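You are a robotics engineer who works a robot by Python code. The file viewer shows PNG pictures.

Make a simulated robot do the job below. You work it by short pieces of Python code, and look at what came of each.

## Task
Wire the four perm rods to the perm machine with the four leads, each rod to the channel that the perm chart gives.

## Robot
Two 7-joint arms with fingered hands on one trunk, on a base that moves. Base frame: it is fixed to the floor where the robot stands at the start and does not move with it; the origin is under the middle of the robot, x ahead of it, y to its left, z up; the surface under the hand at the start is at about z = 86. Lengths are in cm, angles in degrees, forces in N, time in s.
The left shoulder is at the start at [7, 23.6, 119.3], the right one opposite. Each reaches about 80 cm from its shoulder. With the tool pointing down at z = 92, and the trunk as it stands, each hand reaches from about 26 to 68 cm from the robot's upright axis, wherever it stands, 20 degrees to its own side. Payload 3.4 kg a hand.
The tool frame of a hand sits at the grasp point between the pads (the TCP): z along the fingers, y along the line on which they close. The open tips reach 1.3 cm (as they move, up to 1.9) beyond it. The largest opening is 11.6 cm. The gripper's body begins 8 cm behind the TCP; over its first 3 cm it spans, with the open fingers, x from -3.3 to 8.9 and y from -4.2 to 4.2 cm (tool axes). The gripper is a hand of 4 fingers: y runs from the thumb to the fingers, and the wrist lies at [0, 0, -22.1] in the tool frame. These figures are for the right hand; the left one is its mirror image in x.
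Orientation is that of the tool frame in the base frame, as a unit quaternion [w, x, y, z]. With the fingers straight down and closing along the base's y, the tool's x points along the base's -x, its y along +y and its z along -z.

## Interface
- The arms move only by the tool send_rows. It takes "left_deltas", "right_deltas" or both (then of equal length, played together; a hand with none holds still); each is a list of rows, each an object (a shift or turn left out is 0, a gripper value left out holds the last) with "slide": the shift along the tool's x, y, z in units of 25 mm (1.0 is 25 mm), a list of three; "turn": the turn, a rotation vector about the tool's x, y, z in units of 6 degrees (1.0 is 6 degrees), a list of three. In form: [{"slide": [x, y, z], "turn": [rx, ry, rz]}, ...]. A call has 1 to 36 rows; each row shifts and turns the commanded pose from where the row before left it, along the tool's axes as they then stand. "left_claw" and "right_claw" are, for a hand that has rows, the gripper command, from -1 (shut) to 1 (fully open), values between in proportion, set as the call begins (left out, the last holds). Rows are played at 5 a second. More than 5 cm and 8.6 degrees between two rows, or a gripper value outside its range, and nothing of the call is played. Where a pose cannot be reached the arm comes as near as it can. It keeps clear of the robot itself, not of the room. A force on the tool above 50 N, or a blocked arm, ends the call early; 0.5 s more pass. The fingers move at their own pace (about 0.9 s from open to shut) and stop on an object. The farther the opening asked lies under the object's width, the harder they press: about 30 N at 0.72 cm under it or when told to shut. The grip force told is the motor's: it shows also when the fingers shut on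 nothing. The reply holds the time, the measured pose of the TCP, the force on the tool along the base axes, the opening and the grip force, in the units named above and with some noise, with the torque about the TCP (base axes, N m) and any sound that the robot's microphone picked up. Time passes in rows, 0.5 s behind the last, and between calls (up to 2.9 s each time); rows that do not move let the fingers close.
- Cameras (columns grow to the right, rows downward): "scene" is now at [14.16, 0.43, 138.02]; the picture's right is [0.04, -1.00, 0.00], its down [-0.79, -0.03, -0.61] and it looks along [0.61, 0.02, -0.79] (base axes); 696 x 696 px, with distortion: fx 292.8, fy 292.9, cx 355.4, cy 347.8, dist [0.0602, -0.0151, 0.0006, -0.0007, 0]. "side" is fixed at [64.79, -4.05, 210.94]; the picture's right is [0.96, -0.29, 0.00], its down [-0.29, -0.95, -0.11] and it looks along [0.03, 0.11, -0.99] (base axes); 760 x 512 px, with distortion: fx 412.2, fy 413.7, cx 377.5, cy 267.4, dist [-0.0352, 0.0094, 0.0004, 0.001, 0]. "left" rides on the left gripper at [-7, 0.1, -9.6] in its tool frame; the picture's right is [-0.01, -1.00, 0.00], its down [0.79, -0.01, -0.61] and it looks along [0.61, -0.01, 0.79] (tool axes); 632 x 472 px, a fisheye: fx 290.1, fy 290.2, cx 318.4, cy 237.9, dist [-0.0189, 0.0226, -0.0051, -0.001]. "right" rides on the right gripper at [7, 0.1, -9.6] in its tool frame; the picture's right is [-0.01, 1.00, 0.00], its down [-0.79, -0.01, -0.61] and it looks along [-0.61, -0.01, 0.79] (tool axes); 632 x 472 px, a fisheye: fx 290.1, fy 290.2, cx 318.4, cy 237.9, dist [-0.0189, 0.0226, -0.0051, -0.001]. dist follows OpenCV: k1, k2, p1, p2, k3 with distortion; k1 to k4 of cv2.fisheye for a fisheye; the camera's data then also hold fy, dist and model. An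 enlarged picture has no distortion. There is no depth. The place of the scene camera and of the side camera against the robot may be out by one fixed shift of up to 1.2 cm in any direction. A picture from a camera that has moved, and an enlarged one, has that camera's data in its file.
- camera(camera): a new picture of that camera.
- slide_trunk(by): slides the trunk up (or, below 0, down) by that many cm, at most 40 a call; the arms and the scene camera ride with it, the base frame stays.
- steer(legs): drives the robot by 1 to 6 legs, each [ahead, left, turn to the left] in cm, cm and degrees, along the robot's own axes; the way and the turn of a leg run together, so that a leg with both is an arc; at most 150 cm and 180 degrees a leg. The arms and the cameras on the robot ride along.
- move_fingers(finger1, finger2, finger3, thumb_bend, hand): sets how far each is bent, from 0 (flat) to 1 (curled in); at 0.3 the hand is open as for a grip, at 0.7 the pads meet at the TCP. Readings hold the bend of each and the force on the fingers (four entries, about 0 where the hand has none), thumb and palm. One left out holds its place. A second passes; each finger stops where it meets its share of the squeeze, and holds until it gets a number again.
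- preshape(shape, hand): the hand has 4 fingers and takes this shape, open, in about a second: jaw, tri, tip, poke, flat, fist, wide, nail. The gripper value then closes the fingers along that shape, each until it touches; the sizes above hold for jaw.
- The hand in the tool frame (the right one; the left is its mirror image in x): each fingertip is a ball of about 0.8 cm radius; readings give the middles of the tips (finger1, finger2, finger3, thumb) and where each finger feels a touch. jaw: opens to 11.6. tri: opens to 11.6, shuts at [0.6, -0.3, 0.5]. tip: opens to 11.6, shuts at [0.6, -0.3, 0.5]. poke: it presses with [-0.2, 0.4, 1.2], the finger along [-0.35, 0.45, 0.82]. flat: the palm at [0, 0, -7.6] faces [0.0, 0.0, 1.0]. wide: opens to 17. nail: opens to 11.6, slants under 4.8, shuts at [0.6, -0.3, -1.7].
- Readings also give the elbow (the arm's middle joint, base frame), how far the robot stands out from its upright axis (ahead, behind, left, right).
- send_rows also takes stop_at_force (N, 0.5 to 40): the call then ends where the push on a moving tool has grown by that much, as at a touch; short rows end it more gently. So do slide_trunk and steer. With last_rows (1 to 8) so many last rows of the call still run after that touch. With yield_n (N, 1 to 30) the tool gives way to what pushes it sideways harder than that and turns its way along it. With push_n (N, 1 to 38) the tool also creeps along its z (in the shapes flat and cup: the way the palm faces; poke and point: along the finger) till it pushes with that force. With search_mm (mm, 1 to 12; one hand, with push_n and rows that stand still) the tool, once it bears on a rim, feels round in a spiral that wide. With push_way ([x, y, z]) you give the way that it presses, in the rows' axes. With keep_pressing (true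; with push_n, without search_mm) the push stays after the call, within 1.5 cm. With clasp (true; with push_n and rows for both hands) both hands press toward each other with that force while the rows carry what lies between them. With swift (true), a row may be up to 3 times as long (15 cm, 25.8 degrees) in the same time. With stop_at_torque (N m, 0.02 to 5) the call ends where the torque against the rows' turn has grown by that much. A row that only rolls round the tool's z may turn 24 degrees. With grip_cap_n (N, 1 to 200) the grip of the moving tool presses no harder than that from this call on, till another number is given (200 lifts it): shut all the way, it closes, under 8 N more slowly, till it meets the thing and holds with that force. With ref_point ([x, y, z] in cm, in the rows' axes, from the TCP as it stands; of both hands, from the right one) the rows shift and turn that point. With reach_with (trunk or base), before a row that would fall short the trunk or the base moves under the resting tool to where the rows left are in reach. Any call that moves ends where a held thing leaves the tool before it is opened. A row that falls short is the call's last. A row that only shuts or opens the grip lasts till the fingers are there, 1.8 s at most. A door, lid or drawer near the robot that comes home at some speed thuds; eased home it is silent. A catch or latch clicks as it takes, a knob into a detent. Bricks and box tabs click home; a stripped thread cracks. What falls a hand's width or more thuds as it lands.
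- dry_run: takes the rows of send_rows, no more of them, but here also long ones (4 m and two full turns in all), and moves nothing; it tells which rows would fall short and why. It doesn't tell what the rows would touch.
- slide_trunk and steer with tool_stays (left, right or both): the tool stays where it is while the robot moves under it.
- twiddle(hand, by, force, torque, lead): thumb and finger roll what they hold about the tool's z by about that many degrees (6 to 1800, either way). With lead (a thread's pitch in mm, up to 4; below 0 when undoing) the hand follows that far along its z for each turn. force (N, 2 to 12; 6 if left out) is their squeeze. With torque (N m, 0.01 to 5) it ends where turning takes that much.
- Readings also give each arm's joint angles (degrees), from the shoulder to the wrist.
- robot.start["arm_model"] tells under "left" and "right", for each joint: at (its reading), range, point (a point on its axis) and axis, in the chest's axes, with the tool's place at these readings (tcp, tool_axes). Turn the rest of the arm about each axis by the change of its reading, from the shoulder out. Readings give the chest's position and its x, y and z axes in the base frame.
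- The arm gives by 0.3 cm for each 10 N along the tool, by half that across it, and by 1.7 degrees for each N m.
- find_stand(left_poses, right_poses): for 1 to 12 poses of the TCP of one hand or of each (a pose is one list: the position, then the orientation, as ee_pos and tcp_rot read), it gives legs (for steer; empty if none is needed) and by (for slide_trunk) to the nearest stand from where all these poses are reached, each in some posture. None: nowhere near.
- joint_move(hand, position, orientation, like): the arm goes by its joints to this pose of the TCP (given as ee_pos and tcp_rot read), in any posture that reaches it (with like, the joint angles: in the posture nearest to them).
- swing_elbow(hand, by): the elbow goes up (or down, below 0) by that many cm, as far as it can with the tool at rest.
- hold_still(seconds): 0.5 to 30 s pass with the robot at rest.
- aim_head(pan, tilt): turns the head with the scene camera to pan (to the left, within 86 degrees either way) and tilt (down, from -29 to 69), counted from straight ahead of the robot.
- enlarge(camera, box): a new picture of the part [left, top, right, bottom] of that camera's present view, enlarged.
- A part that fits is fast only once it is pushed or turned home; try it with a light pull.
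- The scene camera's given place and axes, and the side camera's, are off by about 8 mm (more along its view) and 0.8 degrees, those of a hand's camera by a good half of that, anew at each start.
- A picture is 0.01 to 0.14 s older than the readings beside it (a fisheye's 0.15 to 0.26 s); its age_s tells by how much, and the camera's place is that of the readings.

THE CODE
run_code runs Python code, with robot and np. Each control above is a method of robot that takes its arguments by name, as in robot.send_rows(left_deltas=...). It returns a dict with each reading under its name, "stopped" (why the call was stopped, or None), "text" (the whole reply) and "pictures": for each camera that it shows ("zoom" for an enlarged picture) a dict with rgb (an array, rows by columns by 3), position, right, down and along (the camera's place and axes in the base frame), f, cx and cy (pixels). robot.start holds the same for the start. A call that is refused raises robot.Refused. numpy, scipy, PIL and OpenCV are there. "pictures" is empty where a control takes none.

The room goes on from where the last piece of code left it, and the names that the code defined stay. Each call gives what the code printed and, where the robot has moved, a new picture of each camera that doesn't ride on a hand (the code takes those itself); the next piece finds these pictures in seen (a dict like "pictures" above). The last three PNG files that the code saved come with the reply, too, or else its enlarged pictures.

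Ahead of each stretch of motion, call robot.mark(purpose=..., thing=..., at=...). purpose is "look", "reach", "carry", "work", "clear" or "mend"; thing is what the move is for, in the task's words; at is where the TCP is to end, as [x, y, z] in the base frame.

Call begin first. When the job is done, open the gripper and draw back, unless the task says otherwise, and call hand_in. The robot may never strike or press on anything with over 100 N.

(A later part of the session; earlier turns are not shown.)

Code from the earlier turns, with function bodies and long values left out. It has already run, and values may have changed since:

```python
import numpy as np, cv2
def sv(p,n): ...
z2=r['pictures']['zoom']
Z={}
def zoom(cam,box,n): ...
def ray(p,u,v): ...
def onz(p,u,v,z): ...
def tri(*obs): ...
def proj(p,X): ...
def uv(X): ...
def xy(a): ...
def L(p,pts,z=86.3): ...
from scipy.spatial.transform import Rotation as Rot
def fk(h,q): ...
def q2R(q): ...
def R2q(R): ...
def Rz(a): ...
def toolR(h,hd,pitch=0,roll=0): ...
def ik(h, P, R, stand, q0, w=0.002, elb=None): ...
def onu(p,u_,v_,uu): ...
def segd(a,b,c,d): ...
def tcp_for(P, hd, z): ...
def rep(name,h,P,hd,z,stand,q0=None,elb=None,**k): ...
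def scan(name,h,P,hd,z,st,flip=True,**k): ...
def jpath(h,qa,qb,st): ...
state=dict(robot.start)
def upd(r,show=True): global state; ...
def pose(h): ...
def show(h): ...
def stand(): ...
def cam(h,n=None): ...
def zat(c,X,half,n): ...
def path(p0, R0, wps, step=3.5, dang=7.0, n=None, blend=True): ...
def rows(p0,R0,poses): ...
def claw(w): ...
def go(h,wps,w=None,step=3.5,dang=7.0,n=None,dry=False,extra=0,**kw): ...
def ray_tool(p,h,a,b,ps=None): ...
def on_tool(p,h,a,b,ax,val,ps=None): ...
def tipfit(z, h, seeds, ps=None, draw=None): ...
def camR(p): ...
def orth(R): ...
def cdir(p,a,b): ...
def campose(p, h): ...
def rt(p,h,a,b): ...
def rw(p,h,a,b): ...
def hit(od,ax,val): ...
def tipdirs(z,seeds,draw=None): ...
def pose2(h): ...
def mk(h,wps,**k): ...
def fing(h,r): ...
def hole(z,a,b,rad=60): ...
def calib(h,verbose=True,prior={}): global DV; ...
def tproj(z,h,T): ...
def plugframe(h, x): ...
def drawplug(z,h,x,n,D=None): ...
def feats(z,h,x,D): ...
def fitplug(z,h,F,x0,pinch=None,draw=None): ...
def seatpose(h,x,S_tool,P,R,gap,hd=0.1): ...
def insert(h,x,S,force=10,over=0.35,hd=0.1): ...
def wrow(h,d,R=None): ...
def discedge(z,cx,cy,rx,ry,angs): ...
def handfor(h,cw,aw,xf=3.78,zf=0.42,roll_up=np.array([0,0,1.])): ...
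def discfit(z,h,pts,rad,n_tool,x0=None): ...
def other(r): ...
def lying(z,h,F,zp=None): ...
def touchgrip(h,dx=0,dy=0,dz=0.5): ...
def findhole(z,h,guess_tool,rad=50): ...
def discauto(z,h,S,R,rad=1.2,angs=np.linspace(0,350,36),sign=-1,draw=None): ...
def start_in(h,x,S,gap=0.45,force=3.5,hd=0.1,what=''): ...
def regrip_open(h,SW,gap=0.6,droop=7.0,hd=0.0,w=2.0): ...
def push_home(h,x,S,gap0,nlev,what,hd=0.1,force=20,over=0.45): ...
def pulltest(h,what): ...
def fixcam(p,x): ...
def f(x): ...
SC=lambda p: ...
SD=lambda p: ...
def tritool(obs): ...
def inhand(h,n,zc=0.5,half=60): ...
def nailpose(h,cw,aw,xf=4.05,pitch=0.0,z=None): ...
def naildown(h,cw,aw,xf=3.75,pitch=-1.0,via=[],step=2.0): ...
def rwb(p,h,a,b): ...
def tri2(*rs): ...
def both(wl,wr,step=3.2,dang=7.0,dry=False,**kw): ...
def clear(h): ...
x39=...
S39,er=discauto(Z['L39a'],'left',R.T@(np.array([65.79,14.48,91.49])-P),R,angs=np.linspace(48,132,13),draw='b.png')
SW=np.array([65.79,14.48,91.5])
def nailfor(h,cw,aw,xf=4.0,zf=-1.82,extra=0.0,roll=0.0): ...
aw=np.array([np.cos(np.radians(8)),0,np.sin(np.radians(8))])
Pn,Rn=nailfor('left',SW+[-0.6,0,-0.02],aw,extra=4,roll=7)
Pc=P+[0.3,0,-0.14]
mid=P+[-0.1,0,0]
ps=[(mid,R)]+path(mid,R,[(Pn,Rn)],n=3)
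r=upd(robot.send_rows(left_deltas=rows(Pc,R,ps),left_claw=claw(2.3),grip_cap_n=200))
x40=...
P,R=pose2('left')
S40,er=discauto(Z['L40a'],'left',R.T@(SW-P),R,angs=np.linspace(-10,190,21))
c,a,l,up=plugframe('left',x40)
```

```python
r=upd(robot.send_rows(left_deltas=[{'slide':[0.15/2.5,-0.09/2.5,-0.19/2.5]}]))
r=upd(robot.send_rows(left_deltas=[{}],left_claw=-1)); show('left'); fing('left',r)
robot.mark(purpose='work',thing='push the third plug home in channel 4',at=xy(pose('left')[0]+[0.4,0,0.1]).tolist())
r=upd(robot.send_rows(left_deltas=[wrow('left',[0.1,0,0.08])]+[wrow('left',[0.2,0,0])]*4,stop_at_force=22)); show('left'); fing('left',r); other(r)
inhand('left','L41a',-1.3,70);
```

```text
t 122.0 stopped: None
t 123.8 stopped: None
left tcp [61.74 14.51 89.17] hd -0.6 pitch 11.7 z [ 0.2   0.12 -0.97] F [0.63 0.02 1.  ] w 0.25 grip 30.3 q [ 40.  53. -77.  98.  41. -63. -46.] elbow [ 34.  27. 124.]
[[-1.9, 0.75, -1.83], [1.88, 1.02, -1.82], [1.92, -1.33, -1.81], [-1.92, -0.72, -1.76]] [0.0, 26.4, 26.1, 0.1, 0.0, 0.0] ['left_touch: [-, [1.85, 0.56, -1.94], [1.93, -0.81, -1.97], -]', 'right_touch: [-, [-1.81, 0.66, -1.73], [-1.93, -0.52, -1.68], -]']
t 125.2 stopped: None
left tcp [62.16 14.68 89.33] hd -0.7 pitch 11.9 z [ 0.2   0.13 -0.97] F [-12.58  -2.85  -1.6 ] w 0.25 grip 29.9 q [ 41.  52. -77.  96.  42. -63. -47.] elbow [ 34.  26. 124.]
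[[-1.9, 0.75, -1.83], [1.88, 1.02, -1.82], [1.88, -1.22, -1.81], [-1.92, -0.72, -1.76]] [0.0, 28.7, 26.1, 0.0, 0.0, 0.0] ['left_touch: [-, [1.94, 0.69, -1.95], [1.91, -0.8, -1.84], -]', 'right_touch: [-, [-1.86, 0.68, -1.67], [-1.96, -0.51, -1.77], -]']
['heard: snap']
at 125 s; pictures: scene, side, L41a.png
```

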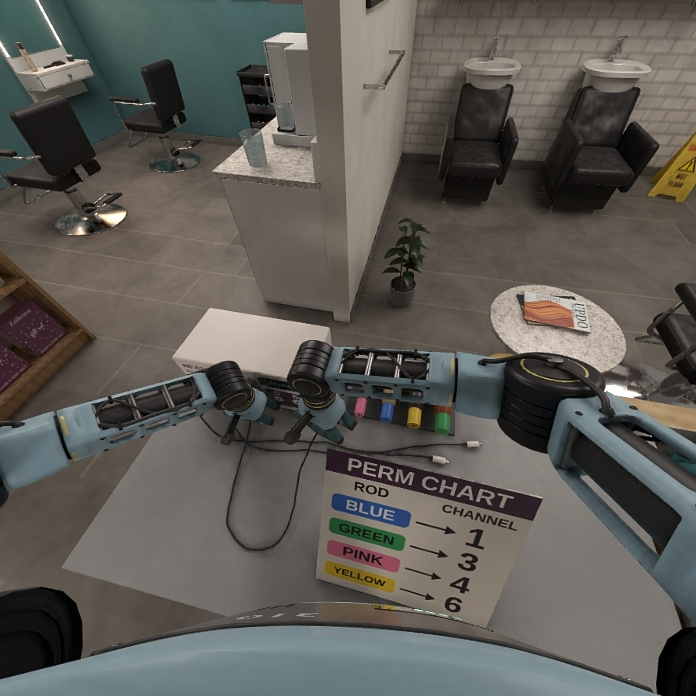

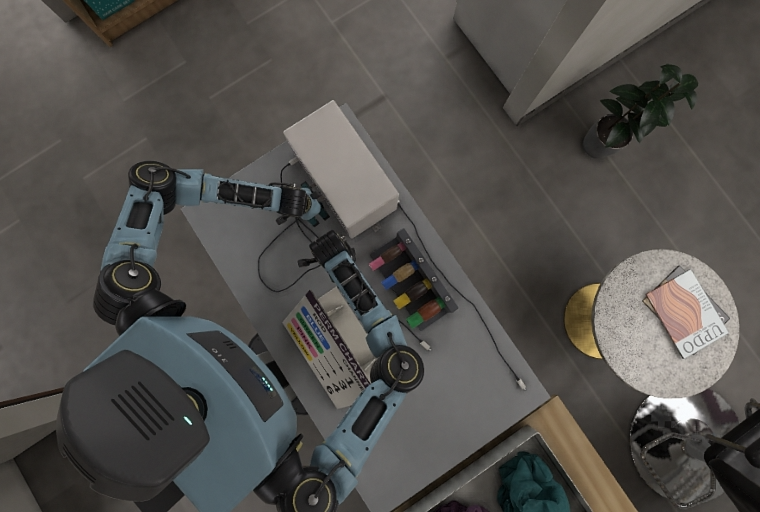

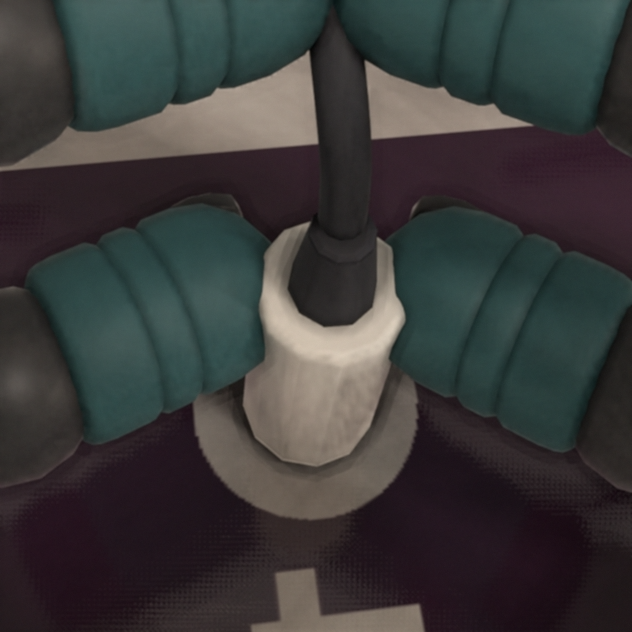

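```python
def pulltest(h,what):
    F=-uv(state[h+'_wrist_force'])[0]; d=(F+4.0)/22.
    robot.mark(purpose='work',thing=what,at=state[h+'_ee_pos'])
    r=upd(robot.send_rows(**{h+'_deltas':[wrow(h,[-d*0.7,0,0]),wrow(h,[-d*0.3,0,0]),{}]})); show(h); other(r)
pulltest('left','light pull on the third plug')
R0R=toolR('right',0); t=np.array([59.6,-10.5,89.95])
robot.mark(purpose='carry',thing='third lead to the pink rod',at=xy(t).tolist())
Pl,Rl=pose2('left'); Pr,Rr=pose2('right')
pl=path(Pl,Rl,[(Pl+[-0.8,0,3.0],Rl),([56,16,100],toolR('left',5,pitch=5)),([47,21,108],toolR('left',10))],step=2.6)
pr=path(Pr,Rr,[([59.6,-8.5,92],toolR('right',-6)),(t,R0R)],n=len(pl)+1)
r=upd(robot.send_rows(left_deltas=[{}]+rows(Pl,Rl,pl),right_deltas=rows(Pr,Rr,pr),left_claw=claw(2.6))); show('left'); show('right'); fing('right',r); other(r); print(clear('right'))
cam('right','R9'); inhand('right','R9a',-1.3,80); zat('scene',(63,17,91),40,'S42');
```

```text
t 126.0 stopped: None
left tcp [62.13 14.54 89.28] hd -0.7 pitch 11.8 z [ 0.2   0.12 -0.97] F [ 2.91 -1.1  -2.3 ] w 0.25 grip 30.0 q [ 40.  53. -77.  97.  42. -63. -46.] elbow [ 34.  26. 124.]
[]
t 129.8 stopped: None
left tcp [ 46.86  20.87 108.1 ] hd 10.3 pitch 0.1 z [ 0. -0. -1.] F [ 0.07 -0.12 -0.2 ] w 2.62 grip 0.1 q [ 45. 100. -65. 134.  81. -71. -53.] elbow [ 20.  31. 140.]
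right tcp [ 59.56 -10.38  90.03] hd 0.2 pitch 0.1 z [ 0. -0. -1.] F [-0.44 -0.07  0.4 ] w 0.04 grip 12.2 q [  59.    8. -101.   80.   61.  -71.   -0.] elbow [ 56. -39. 123.]
[[1.89, 0.71, -1.85], [-1.89, 1.23, -1.92], [-1.86, -1.16, -1.9], [1.93, -0.49, -1.77]] [0.0, 8.5, 8.2, 0.1, 0.0, 0.0] ['right_touch: [-, [-1.78, 0.61, -1.65], [-1.85, -0.61, -1.68], -]']
[]
8.7
at 130 s; pictures: scene, side, R9.png, R9a.png, S42.png
```

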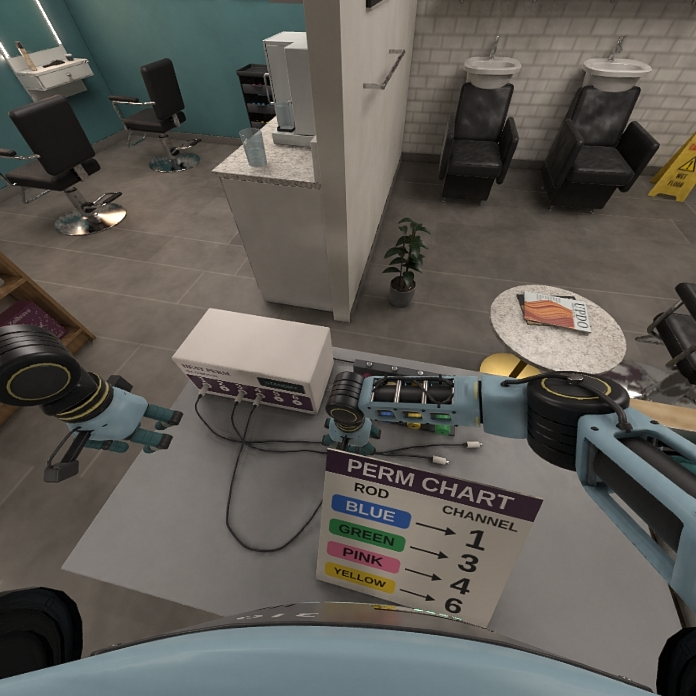

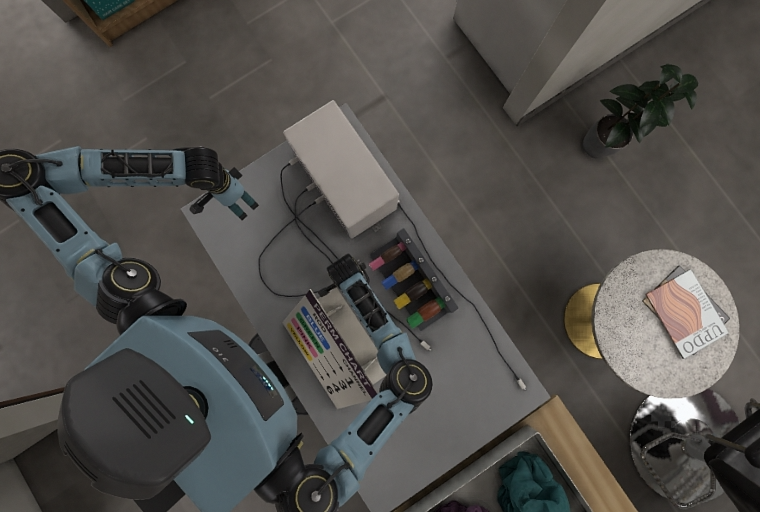

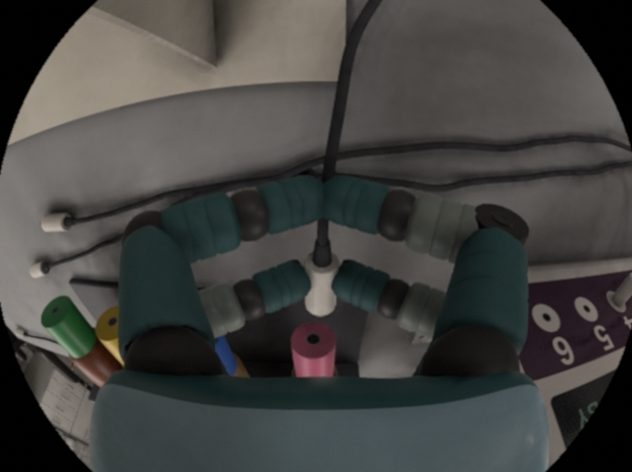

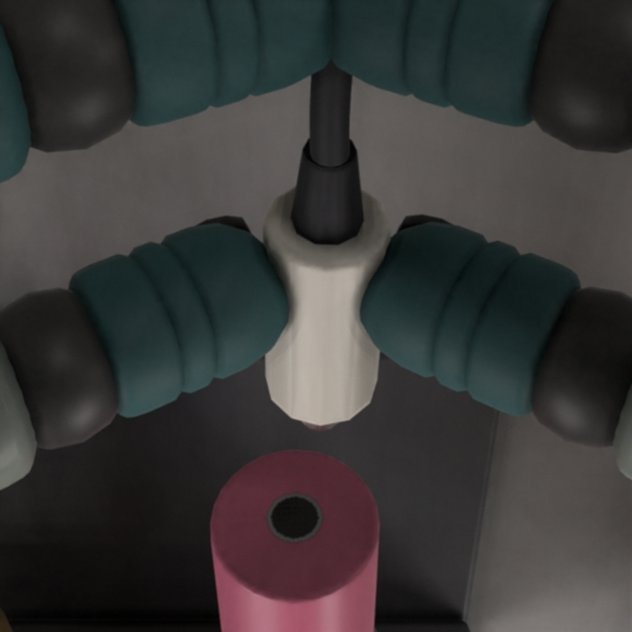

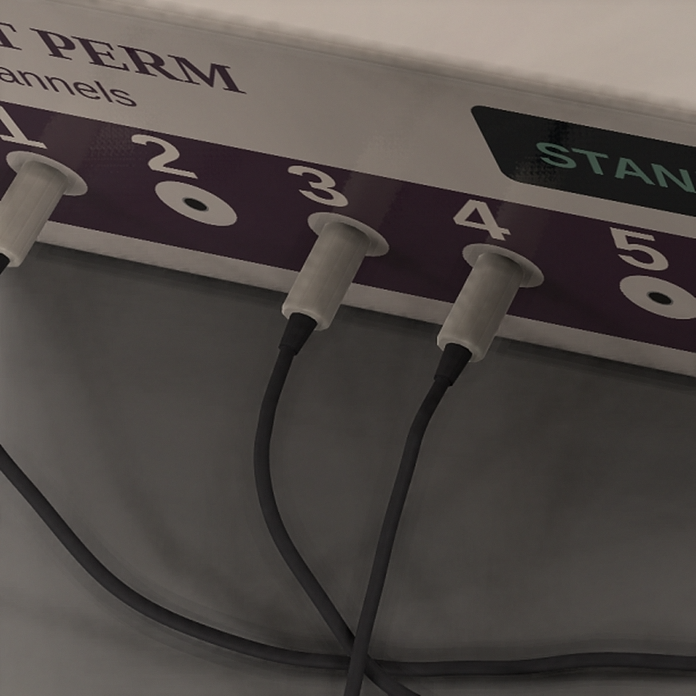

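```python
ps9=Z['R9a']['ps']
for n,box in [('R9b',[30,280,135,355]),('R9c',[520,280,615,345])]: zoom('right',box,n)['ps']=ps9
xr9=fitplug(Z['R9a'],'right',dict(eb=167,el=300,er=358,kb=244,kl=291,kr=364,bl=263,br=391,fb=425,fl=265,fr=378,pb=431,px=319),[-3.7,0,-1.6,0,0],draw='a.png')
```

```text
plug [-3.61  0.02 -1.47 -1.28 -2.91] sd [0.07 0.01 0.05 0.17 0.46] rms 0.72 pin tip [-4.57  0.   -1.42]
at 130 s; pictures: R9b.png, R9c.png, a.png
```

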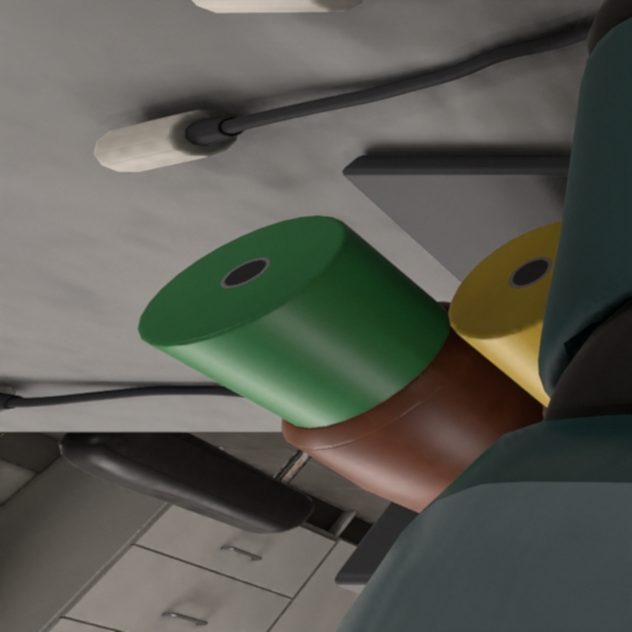

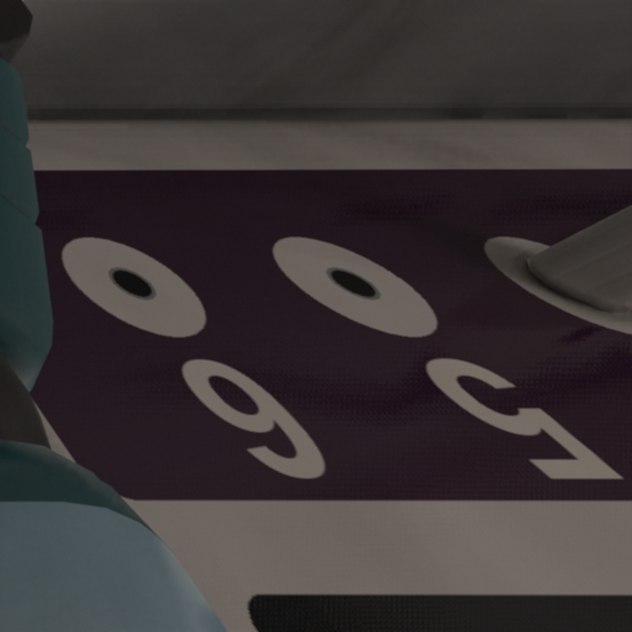

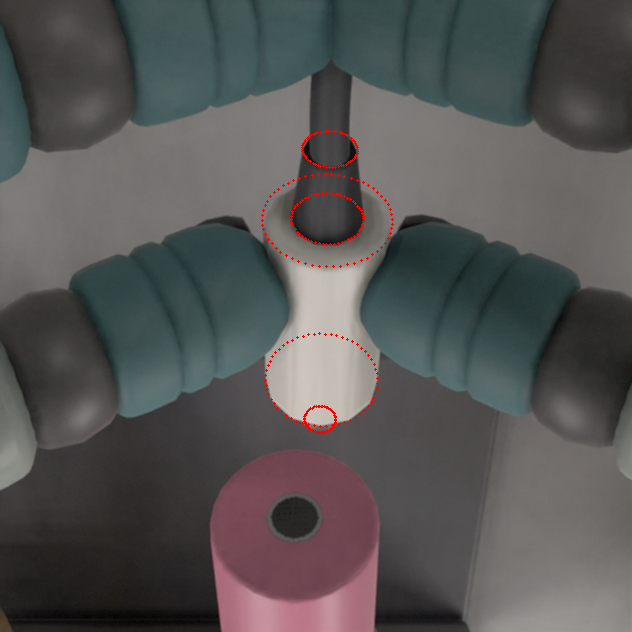

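```python
P,R=ps9
hp=hole(Z['R9a'],295,518,36)[:2]; print(hp)
obs=dict(pink=(Z['R9a'],hp),yellow=(Z['R9b'],(530.5,272)),green=(Z['R9b'],(245.5,272.5)),c6=(Z['R9c'],(132,283)),c5=(Z['R9c'],(353,283.5)))
for zz_ in (91.2,91.5,91.8):
    print(zz_,{n:hit(rw(z,'right',*px),2,zz_).round(2).tolist() for n,(z,px) in obs.items()})
for rad in (1.1,1.15,1.2):
    pts=[(211,520),(379,520),(295,450),(295,601),(235,473),(355,471),(236,577),(357,575)]
    print(rad,discfit(Z['R9a'],'right',pts,rad,R.T@np.array([1.,0,0]),x0=np.array([-6.3,0,-1.5])))
print('top view dia',np.linalg.norm(onz(SD(z2),200,211,91.5)-onz(SD(z2),216,238,91.5)),np.linalg.norm(onz(SD(Z['h']),444,178,91.5)-onz(SD(Z['h']),495,253,91.5)),np.linalg.norm(onz(SD(Z['h']),569,366,91.5)-onz(SD(Z['h']),627,451,91.5)))
```

```text
(np.float64(294.3129009265859), np.float64(517.0955096222381))
91.2 {'pink': [66.44, -10.81, 91.2], 'yellow': [66.49, -24.14, 91.2], 'green': [66.54, -30.79, 91.2], 'c6': [66.35, 5.14, 91.2], 'c5': [66.35, 10.11, 91.2]}
91.5 {'pink': [65.97, -10.8, 91.5], 'yellow': [66.02, -23.66, 91.5], 'green': [66.06, -30.09, 91.5], 'c6': [65.88, 4.6, 91.5], 'c5': [65.88, 9.39, 91.5]}
91.8 {'pink': [65.5, -10.79, 91.8], 'yellow': [65.55, -23.19, 91.8], 'green': [65.59, -29.38, 91.8], 'c6': [65.41, 4.05, 91.8], 'c5': [65.41, 8.67, 91.8]}
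1.1 (array([-5.77, -0.32, -2.05]), np.float64(0.016))
1.15 (array([-6.33, -0.33, -1.7 ]), np.float64(0.016))
1.2 (array([-6.89, -0.35, -1.34]), np.float64(0.016))
top view dia 2.3187893664585353 2.548253544752057 2.8622425283146335
at 130 s; pictures: none, as the robot has not moved
```

```python
Sw=hit(rw(Z['R9a'],'right',*hp),2,91.47); S9=R.T@(Sw-P); print(Sw,S9)
SW=start_in('right',xr9,S9,gap=0.7,force=3,hd=0.0,what='third lead into the pink rod')
inhand('right','R10a',-1.3,70);
```

```text
[ 66.02 -10.81  91.47] [-6.55 -0.35 -1.51]
t 132.0 stopped: None
right tcp [ 61.9  -10.87  89.79] hd 1.2 pitch 2.8 z [ 0.05  0.   -1.  ] F [ 0.88  0.15 -0.4 ] w 0.0 grip 12.2 q [  60.    8. -101.   78.   59.  -70.   -2.] elbow [ 57. -39. 124.]
[[1.89, 0.71, -1.85], [-1.9, 0.6, -2.1], [-1.97, -0.55, -2.1], [1.93, -0.49, -1.77]] [0.1, 0.1, 0.0, 0.0, 0.0, 0.0] []
[]
aim [ 61.79 -10.92  89.82] now [ 61.88 -10.97  89.8 ]
at 132 s; pictures: scene, side, R10a.png
```

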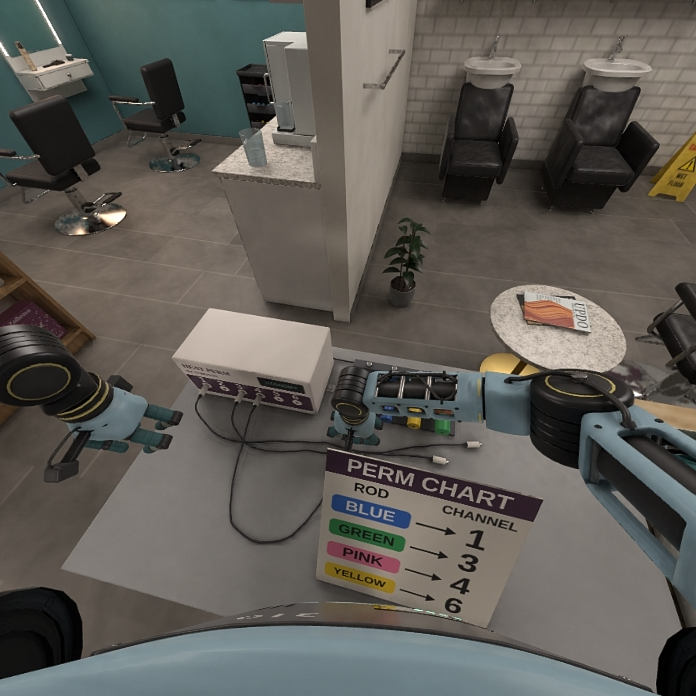

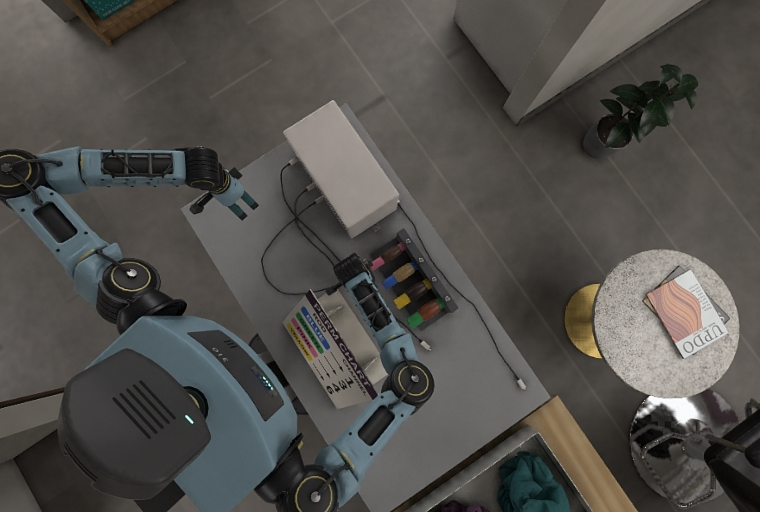

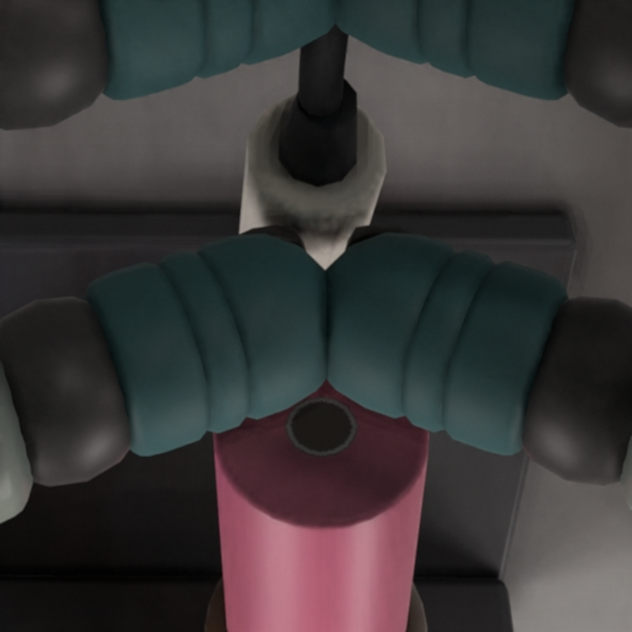

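```python
zz=zoom('right',[255,170,385,320],'R10b'); zz['ps']=pose2('right'); cam('right','R10')
zat('left',(62,-10.8,90),40,'L43');
```

```text
at 132 s; pictures: R10b.png, R10.png, L43.png
```

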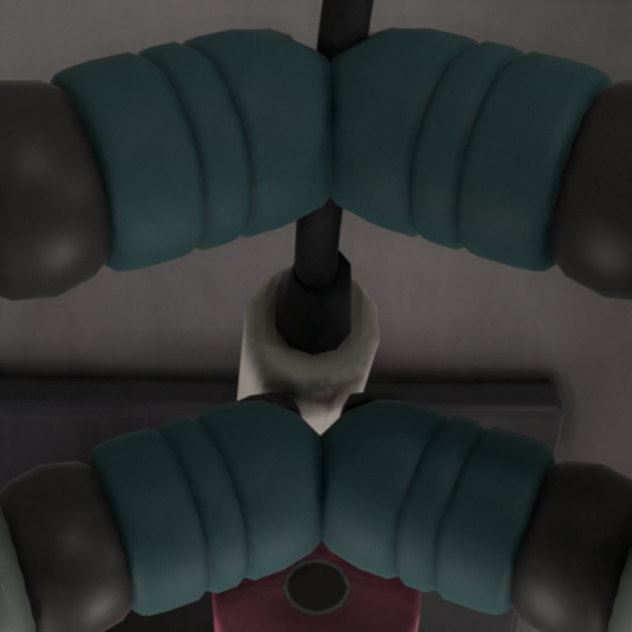

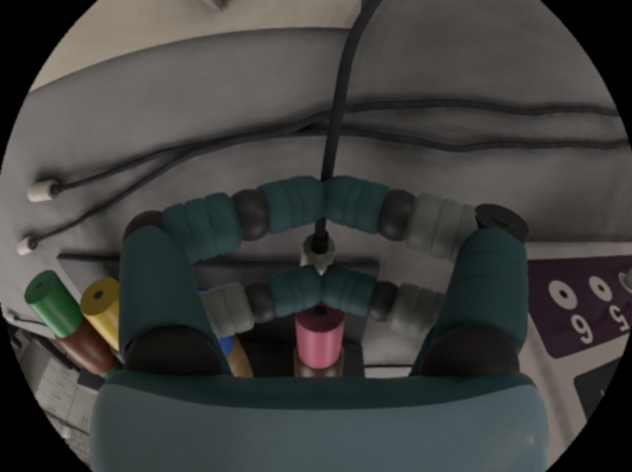

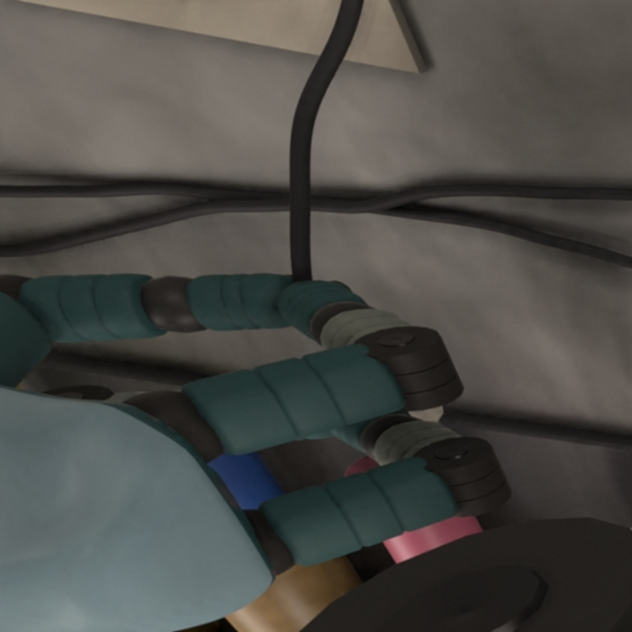

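```python
xr10=fitplug(Z['R10b'],'right',dict(eb=290,er=352,kb=354,kl=276,kr=352,bl=244,br=380,bb=402,bt=267),[-3.3,0,0.8,0,-25],draw='a.png')
P,R=pose2('right'); c,a,l,up=plugframe('right',xr10); print('front',P+R@c,'rear',P+R@(c-a*2.77),'axis',R@a,'tool rear',c-a*2.77,'pinch',c-a*1.9)
```

```text
plug [ -3.15  -0.22  -0.3   -4.57 -19.16] sd [0.06 0.04 0.07 0.73 0.63] rms 3.43 pin tip [-4.06 -0.29  0.02]
front [ 65.01 -11.13  90.25] rear [ 62.36 -10.98  91.03] axis [ 0.96 -0.06 -0.28] tool rear [-0.54 -0.01 -1.21] pinch [-1.36 -0.08 -0.92]
at 132 s; pictures: a.png
```

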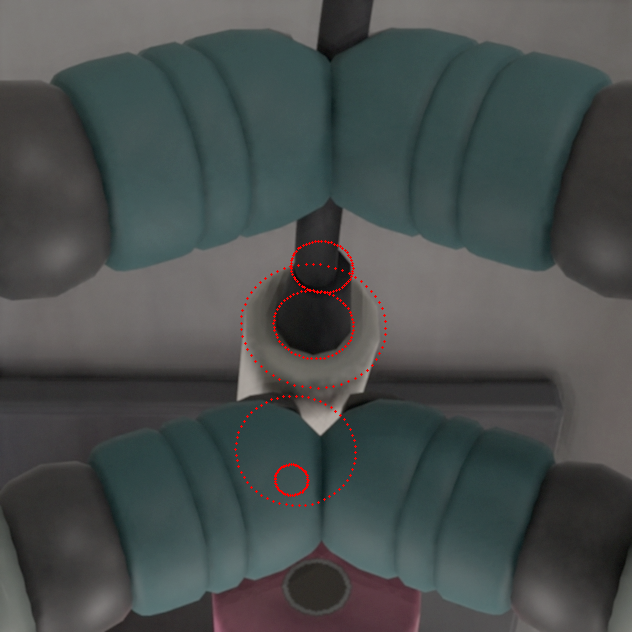

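```python
xr10=fitplug(Z['R10b'],'right',dict(eb=290,er=352,kb=354,kl=276,kr=352,bl=244,br=380),[-3.3,0,0.8,0,-25],draw='a.png')
c,a,l,up=plugframe('right',xr10); print('front',P+R@c,'rear',P+R@(c-a*2.77),'axis',R@a,'tool rear',c-a*2.77,'pinch',c-a*1.9)
zat('scene',(63.5,-10.8,90),16,'S43'); zat('side',(64,-10.8,90),16,'D43');
```

```text
plug [ -3.52  -0.26   0.13  -5.4  -18.24] sd [0.1  0.04 0.09 0.77 1.32] rms 0.32 pin tip [-4.43 -0.34  0.44]
front [ 65.4  -11.16  89.84] rear [ 62.74 -10.97  90.58] axis [ 0.96 -0.07 -0.27] tool rear [-0.9  -0.01 -0.73] pinch [-1.72 -0.09 -0.46]
at 132 s; pictures: a.png, S43.png, D43.png
```

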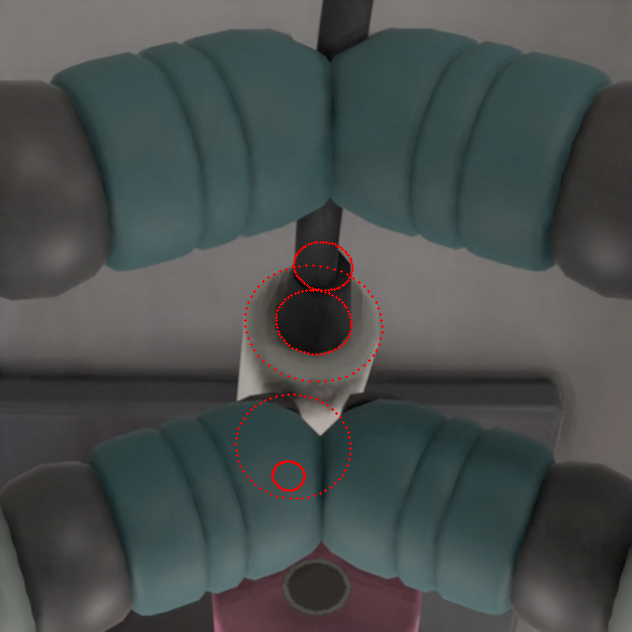

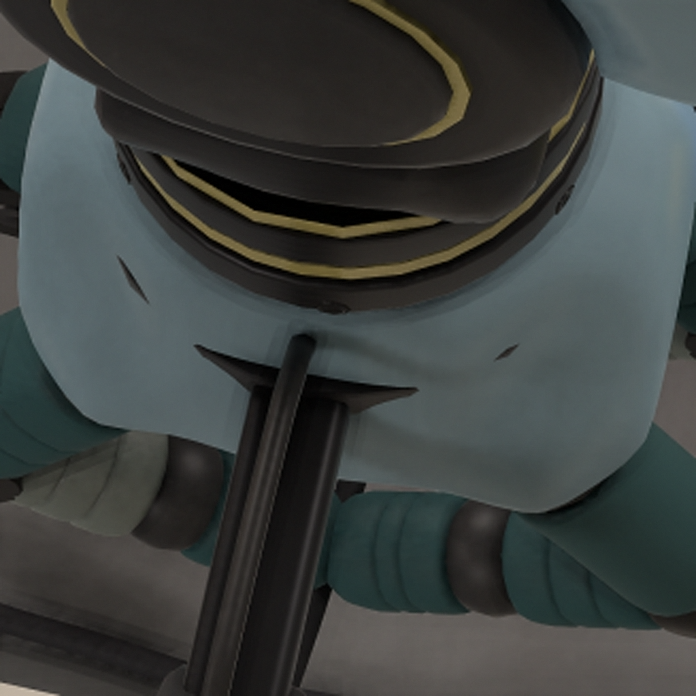

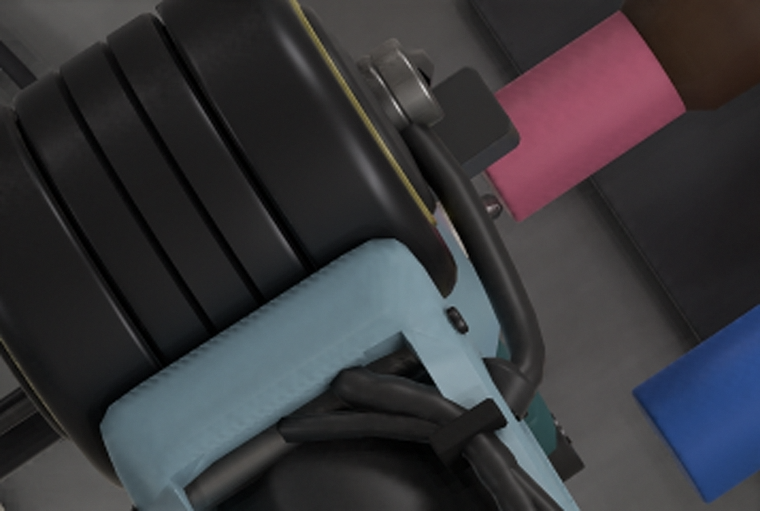

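```python
Z['R10']['ps']=pose2('right')
for n,pts in dict(c1=[(60,187),(120,168),(170,152),(240,137),(300,123),(345,109),(420,103),(500,108),(600,108)],c2=[(38,240),(100,208),(170,165),(240,137),(300,127),(350,131),(450,147),(600,144)]).items():
    print(n,np.array([hit(rw(Z['R10'],'right',a,b),2,86.25)[:2] for a,b in pts]).T)
zoom('right',[140,70,440,200],'R10c');
```

```text
c1 [[ 61.54  60.75  60.12  59.59  58.96  58.23  57.63  57.15  55.19]
 [-28.88 -22.55 -18.82 -14.83 -11.91  -9.86  -6.36  -1.87   6.24]]
c2 [[ 66.49  63.49  60.88  59.59  59.16  59.31  59.73  57.5 ]
 [-36.03 -25.6  -19.01 -14.83 -11.91  -9.57  -4.31   7.61]]
at 132 s; pictures: R10c.png
```

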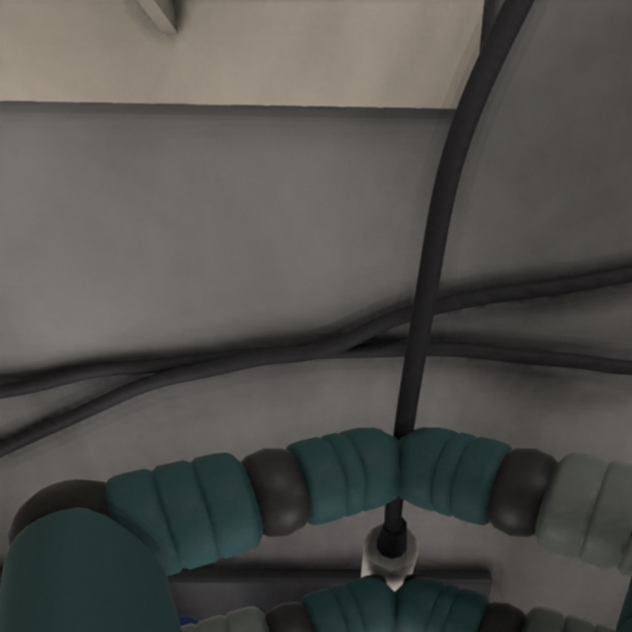

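```python
t=np.array([62.5,-10.8,86.7]); robot.mark(purpose='mend',thing='lay the slipped plug down to grip it anew',at=xy(t).tolist())
Rm=toolR('right',1.5,pitch=-1.5)
r=go('right',[([61.8,-10.85,88.3],Rm),(t,Rm)],n=5)
r=upd(robot.send_rows(right_deltas=[{}],right_claw=claw(2.4),grip_cap_n=200)); show('right'); other(r); print(clear('right'))
cam('right','R11'); inhand('right','R11a',-0.5,70);
```

```text
t 133.6 stopped: None
right tcp [ 62.29 -10.7   86.82] hd 1.6 pitch -1.1 z [-0.02 -0.   -1.  ] F [-0.68 -0.52  1.2 ] w 0.0 grip 4.8 q [  56.    5. -100.   66.   63.  -67.  -11.] elbow [ 56. -37. 122.]
["right joints allow a turn about the tool's z of: [210.0, -160.0]"]
t 134.6 stopped: None
right tcp [ 62.31 -10.71  86.79] hd 1.6 pitch -1.1 z [-0.02 -0.   -1.  ] F [ 0.93 -0.7   0.1 ] w 2.39 grip 0.0 q [  56.    5. -100.   66.   63.  -67.  -11.] elbow [ 56. -37. 122.]
[]
9.5
at 135 s; pictures: scene, side, R11.png, R11a.png
```

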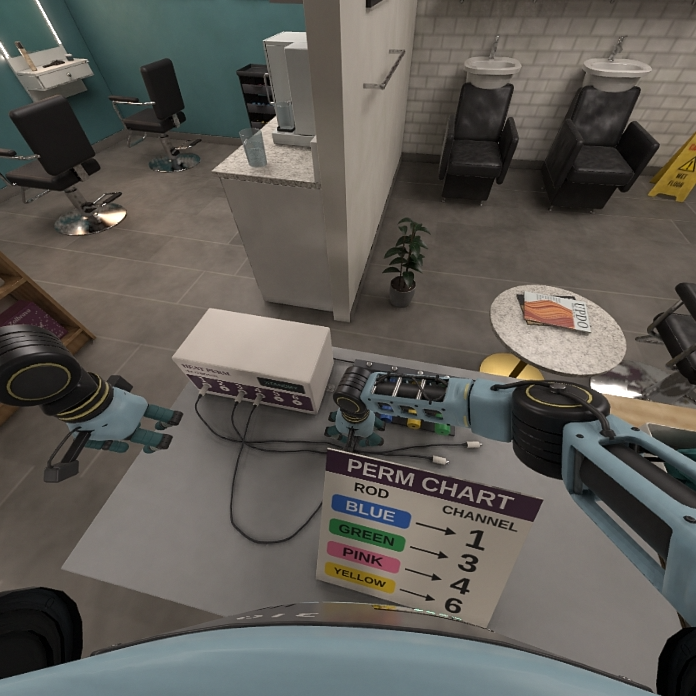

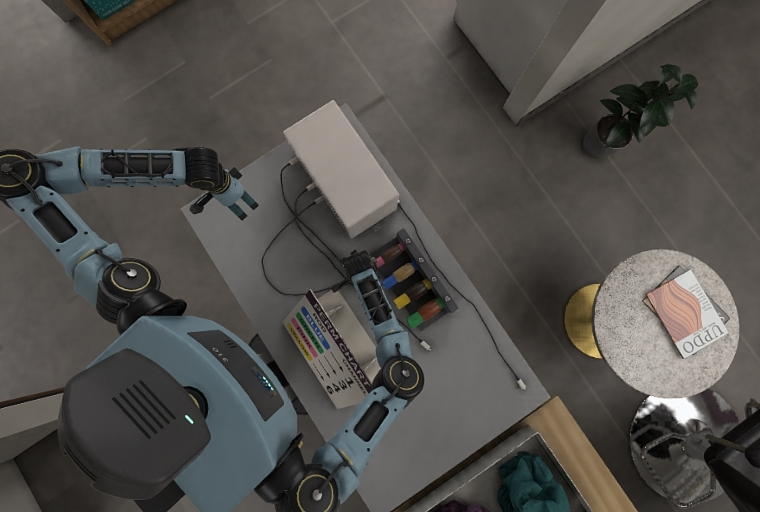

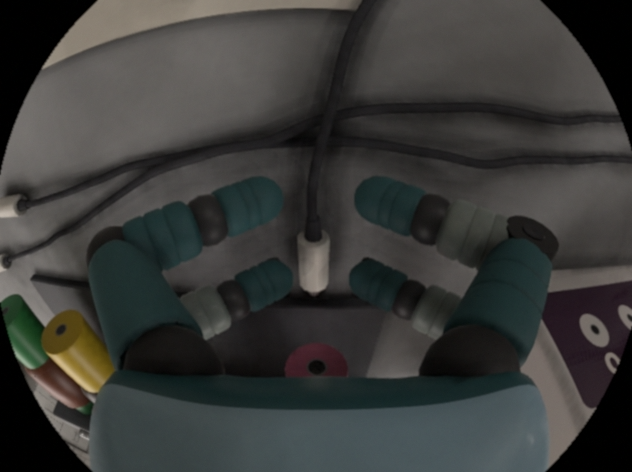

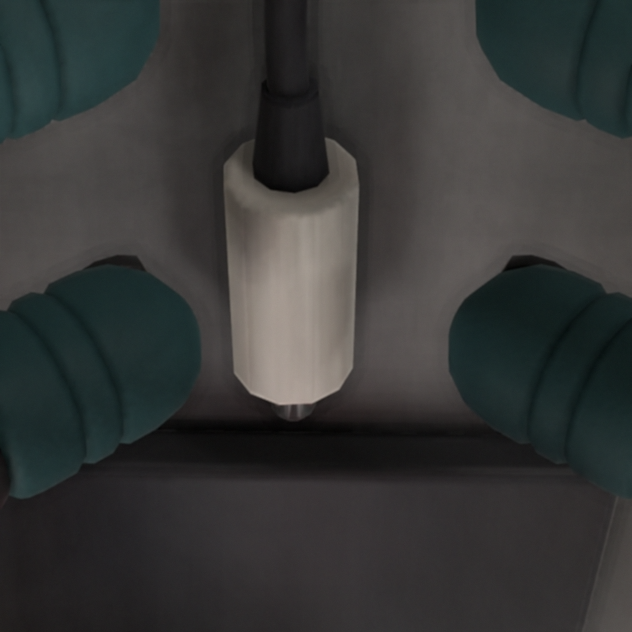

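```python
cR,aR=lying(Z['R11a'],'right',dict(eb=104,el=261,er=318,kb=193,kl=253,kr=329,bl=223,br=359,fb=405,fl=233,fr=354,pb=421,px=294))
G,RG=nailpose('right',cR,aR,xf=3.7,pitch=-1.5,z=85.6); print(G); P,R=pose2('right')
rws=rows(P,R,path(P,R,[(G,RG)],n=3))+[{'slide':[0,0,0.07]}]*5
r=upd(robot.send_rows(right_deltas=rws,stop_at_force=5)); show('right'); fing('right',r)
r=upd(robot.send_rows(right_deltas=[{'slide':[0,0,0.06]},{},{},{}],right_claw=-1,grip_cap_n=8)); show('right'); fing('right',r)
inhand('right','R12a',-1.3,70);
```

```text
front [ 66.16 -10.9    1.43] res [-2.5  0.1  0.3 -2.7  0.2 -0.5 -0.1 -0.1  2.6  0.1 -0.1  4.7  0.2]
[ 62.43 -11.    85.6 ]
t 136.9 stopped: stopped in row 8 (right hand): the force on the tool changed by as much as was asked; the commanded pose now lies on the row's line, as far along as the tool got
right tcp [ 62.39 -10.74  85.25] hd 1.2 pitch -1.7 z [-0.03 -0.   -1.  ] F [-0.55  0.59  1.  ] w 2.42 grip 0.1 q [  55.    3. -102.   62.   64.  -64.  -13.] elbow [ 55. -37. 122.]
[[1.9, 2.0, -1.77], [-1.97, 2.0, -1.82], [-1.9, -1.99, -1.78], [1.82, -2.0, -1.7]] [0.0, 0.5, 0.4, 0.0, 0.0, 0.0] ['right_touch: [-, [-2.3, 1.82, -0.81], [-2.36, -1.8, -0.86], -]']
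t 138.3 stopped: None
right tcp [ 62.48 -10.88  85.05] hd 1.1 pitch -1.7 z [-0.03 -0.   -1.  ] F [ 0.39 -0.43  3.3 ] w 0.25 grip 8.3 q [  55.    3. -101.   62.   64.  -64.  -13.] elbow [ 55. -37. 122.]
[[1.92, 0.9, -1.72], [-1.9, 1.34, -1.82], [-1.88, -1.22, -1.86], [1.85, -0.74, -1.68]] [0.0, 7.7, 7.1, 0.0, 0.8, 0.0] ['right_touch: [-, [-1.86, 0.82, -1.57], [-1.97, -0.68, -1.76], [1.43, -0.38, -0.77]]']
at 138 s; pictures: scene, side, R12a.png
```

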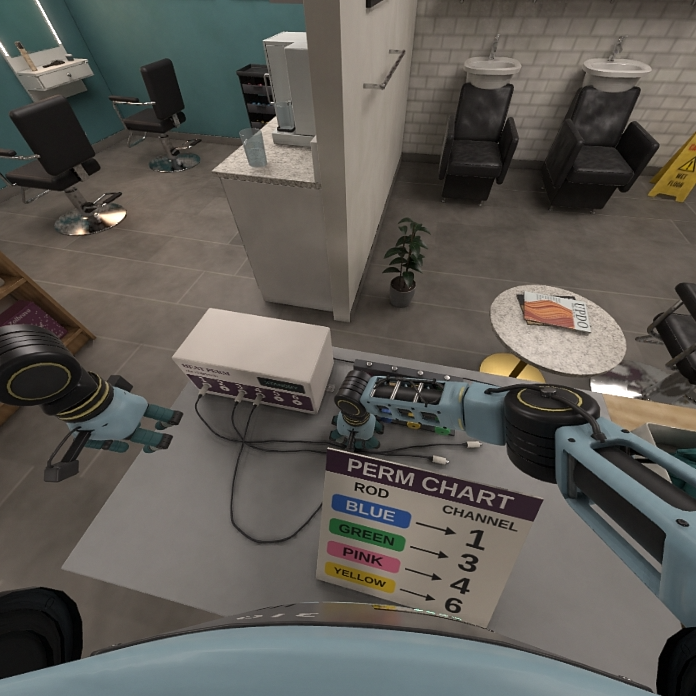

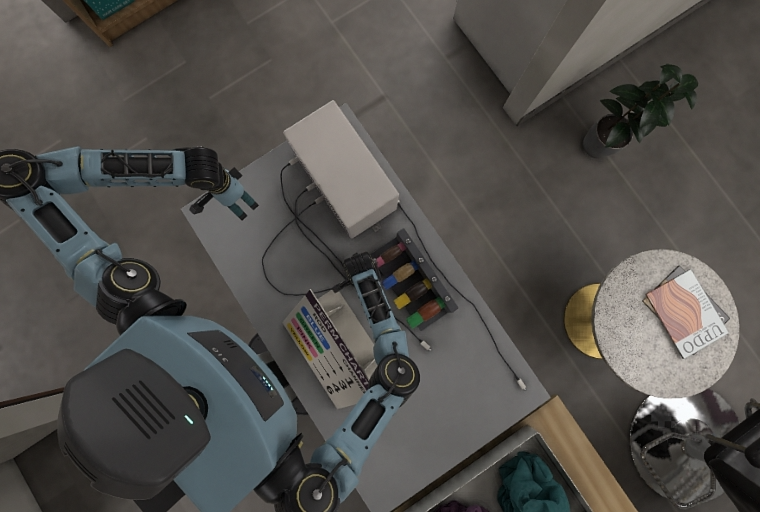

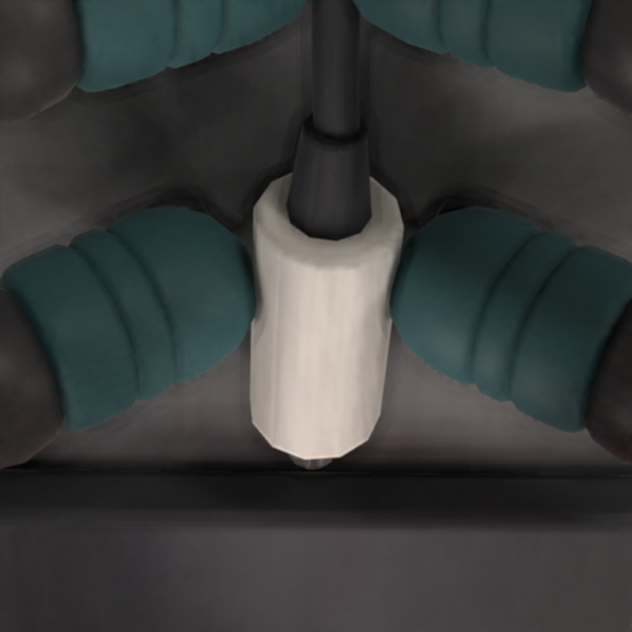

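```python
xr12=fitplug(Z['R12a'],'right',dict(eb=146,el=299,er=366,kb=241,kl=287,kr=372,bl=253,br=403,fb=460,fl=251,fr=383,pb=470,px=311),[-3.7,0,-1.6,0,0])
P,R=pose2('right'); pre=seatpose('right',xr12,R.T@(SW-P),P,R,1.9,0.0)
robot.mark(purpose='carry',thing='third lead to the pink rod',at=xy(pre[0]).tolist())
r=go('right',[(P+[-0.3,0,1.2],R),([60.5,P[1],87.6],pre[1]),pre],step=1.3); fing('right',r); print(clear('right'))
inhand('right','R13a',-1.3,70);
```

```text
plug [-3.6  -0.04 -1.64 -2.5  -0.56] sd [0.06 0.01 0.04 0.14 0.41] rms 1.08 pin tip [-4.56 -0.08 -1.63]
t 140.2 stopped: None
right tcp [ 60.41 -10.97  89.83] hd 2.3 pitch 0.7 z [ 0.01  0.   -1.  ] F [-0.05  0.54 -0.5 ] w 0.28 grip 7.9 q [  59.    9. -101.   80.   61.  -70.   -3.] elbow [ 57. -39. 123.]
["right joints allow a turn about the tool's z of: [210.0, -170.0]"]
[[2.02, 0.76, -1.72], [-1.9, 1.34, -1.82], [-1.88, -1.22, -1.86], [1.89, -0.77, -1.64]] [0.0, 6.8, 6.6, 0.0, 0.0, 0.0] ['right_touch: [-, [-1.83, 0.71, -1.71], [-1.96, -0.65, -1.75], -]']
9.3
at 140 s; pictures: scene, side, R13a.png
```

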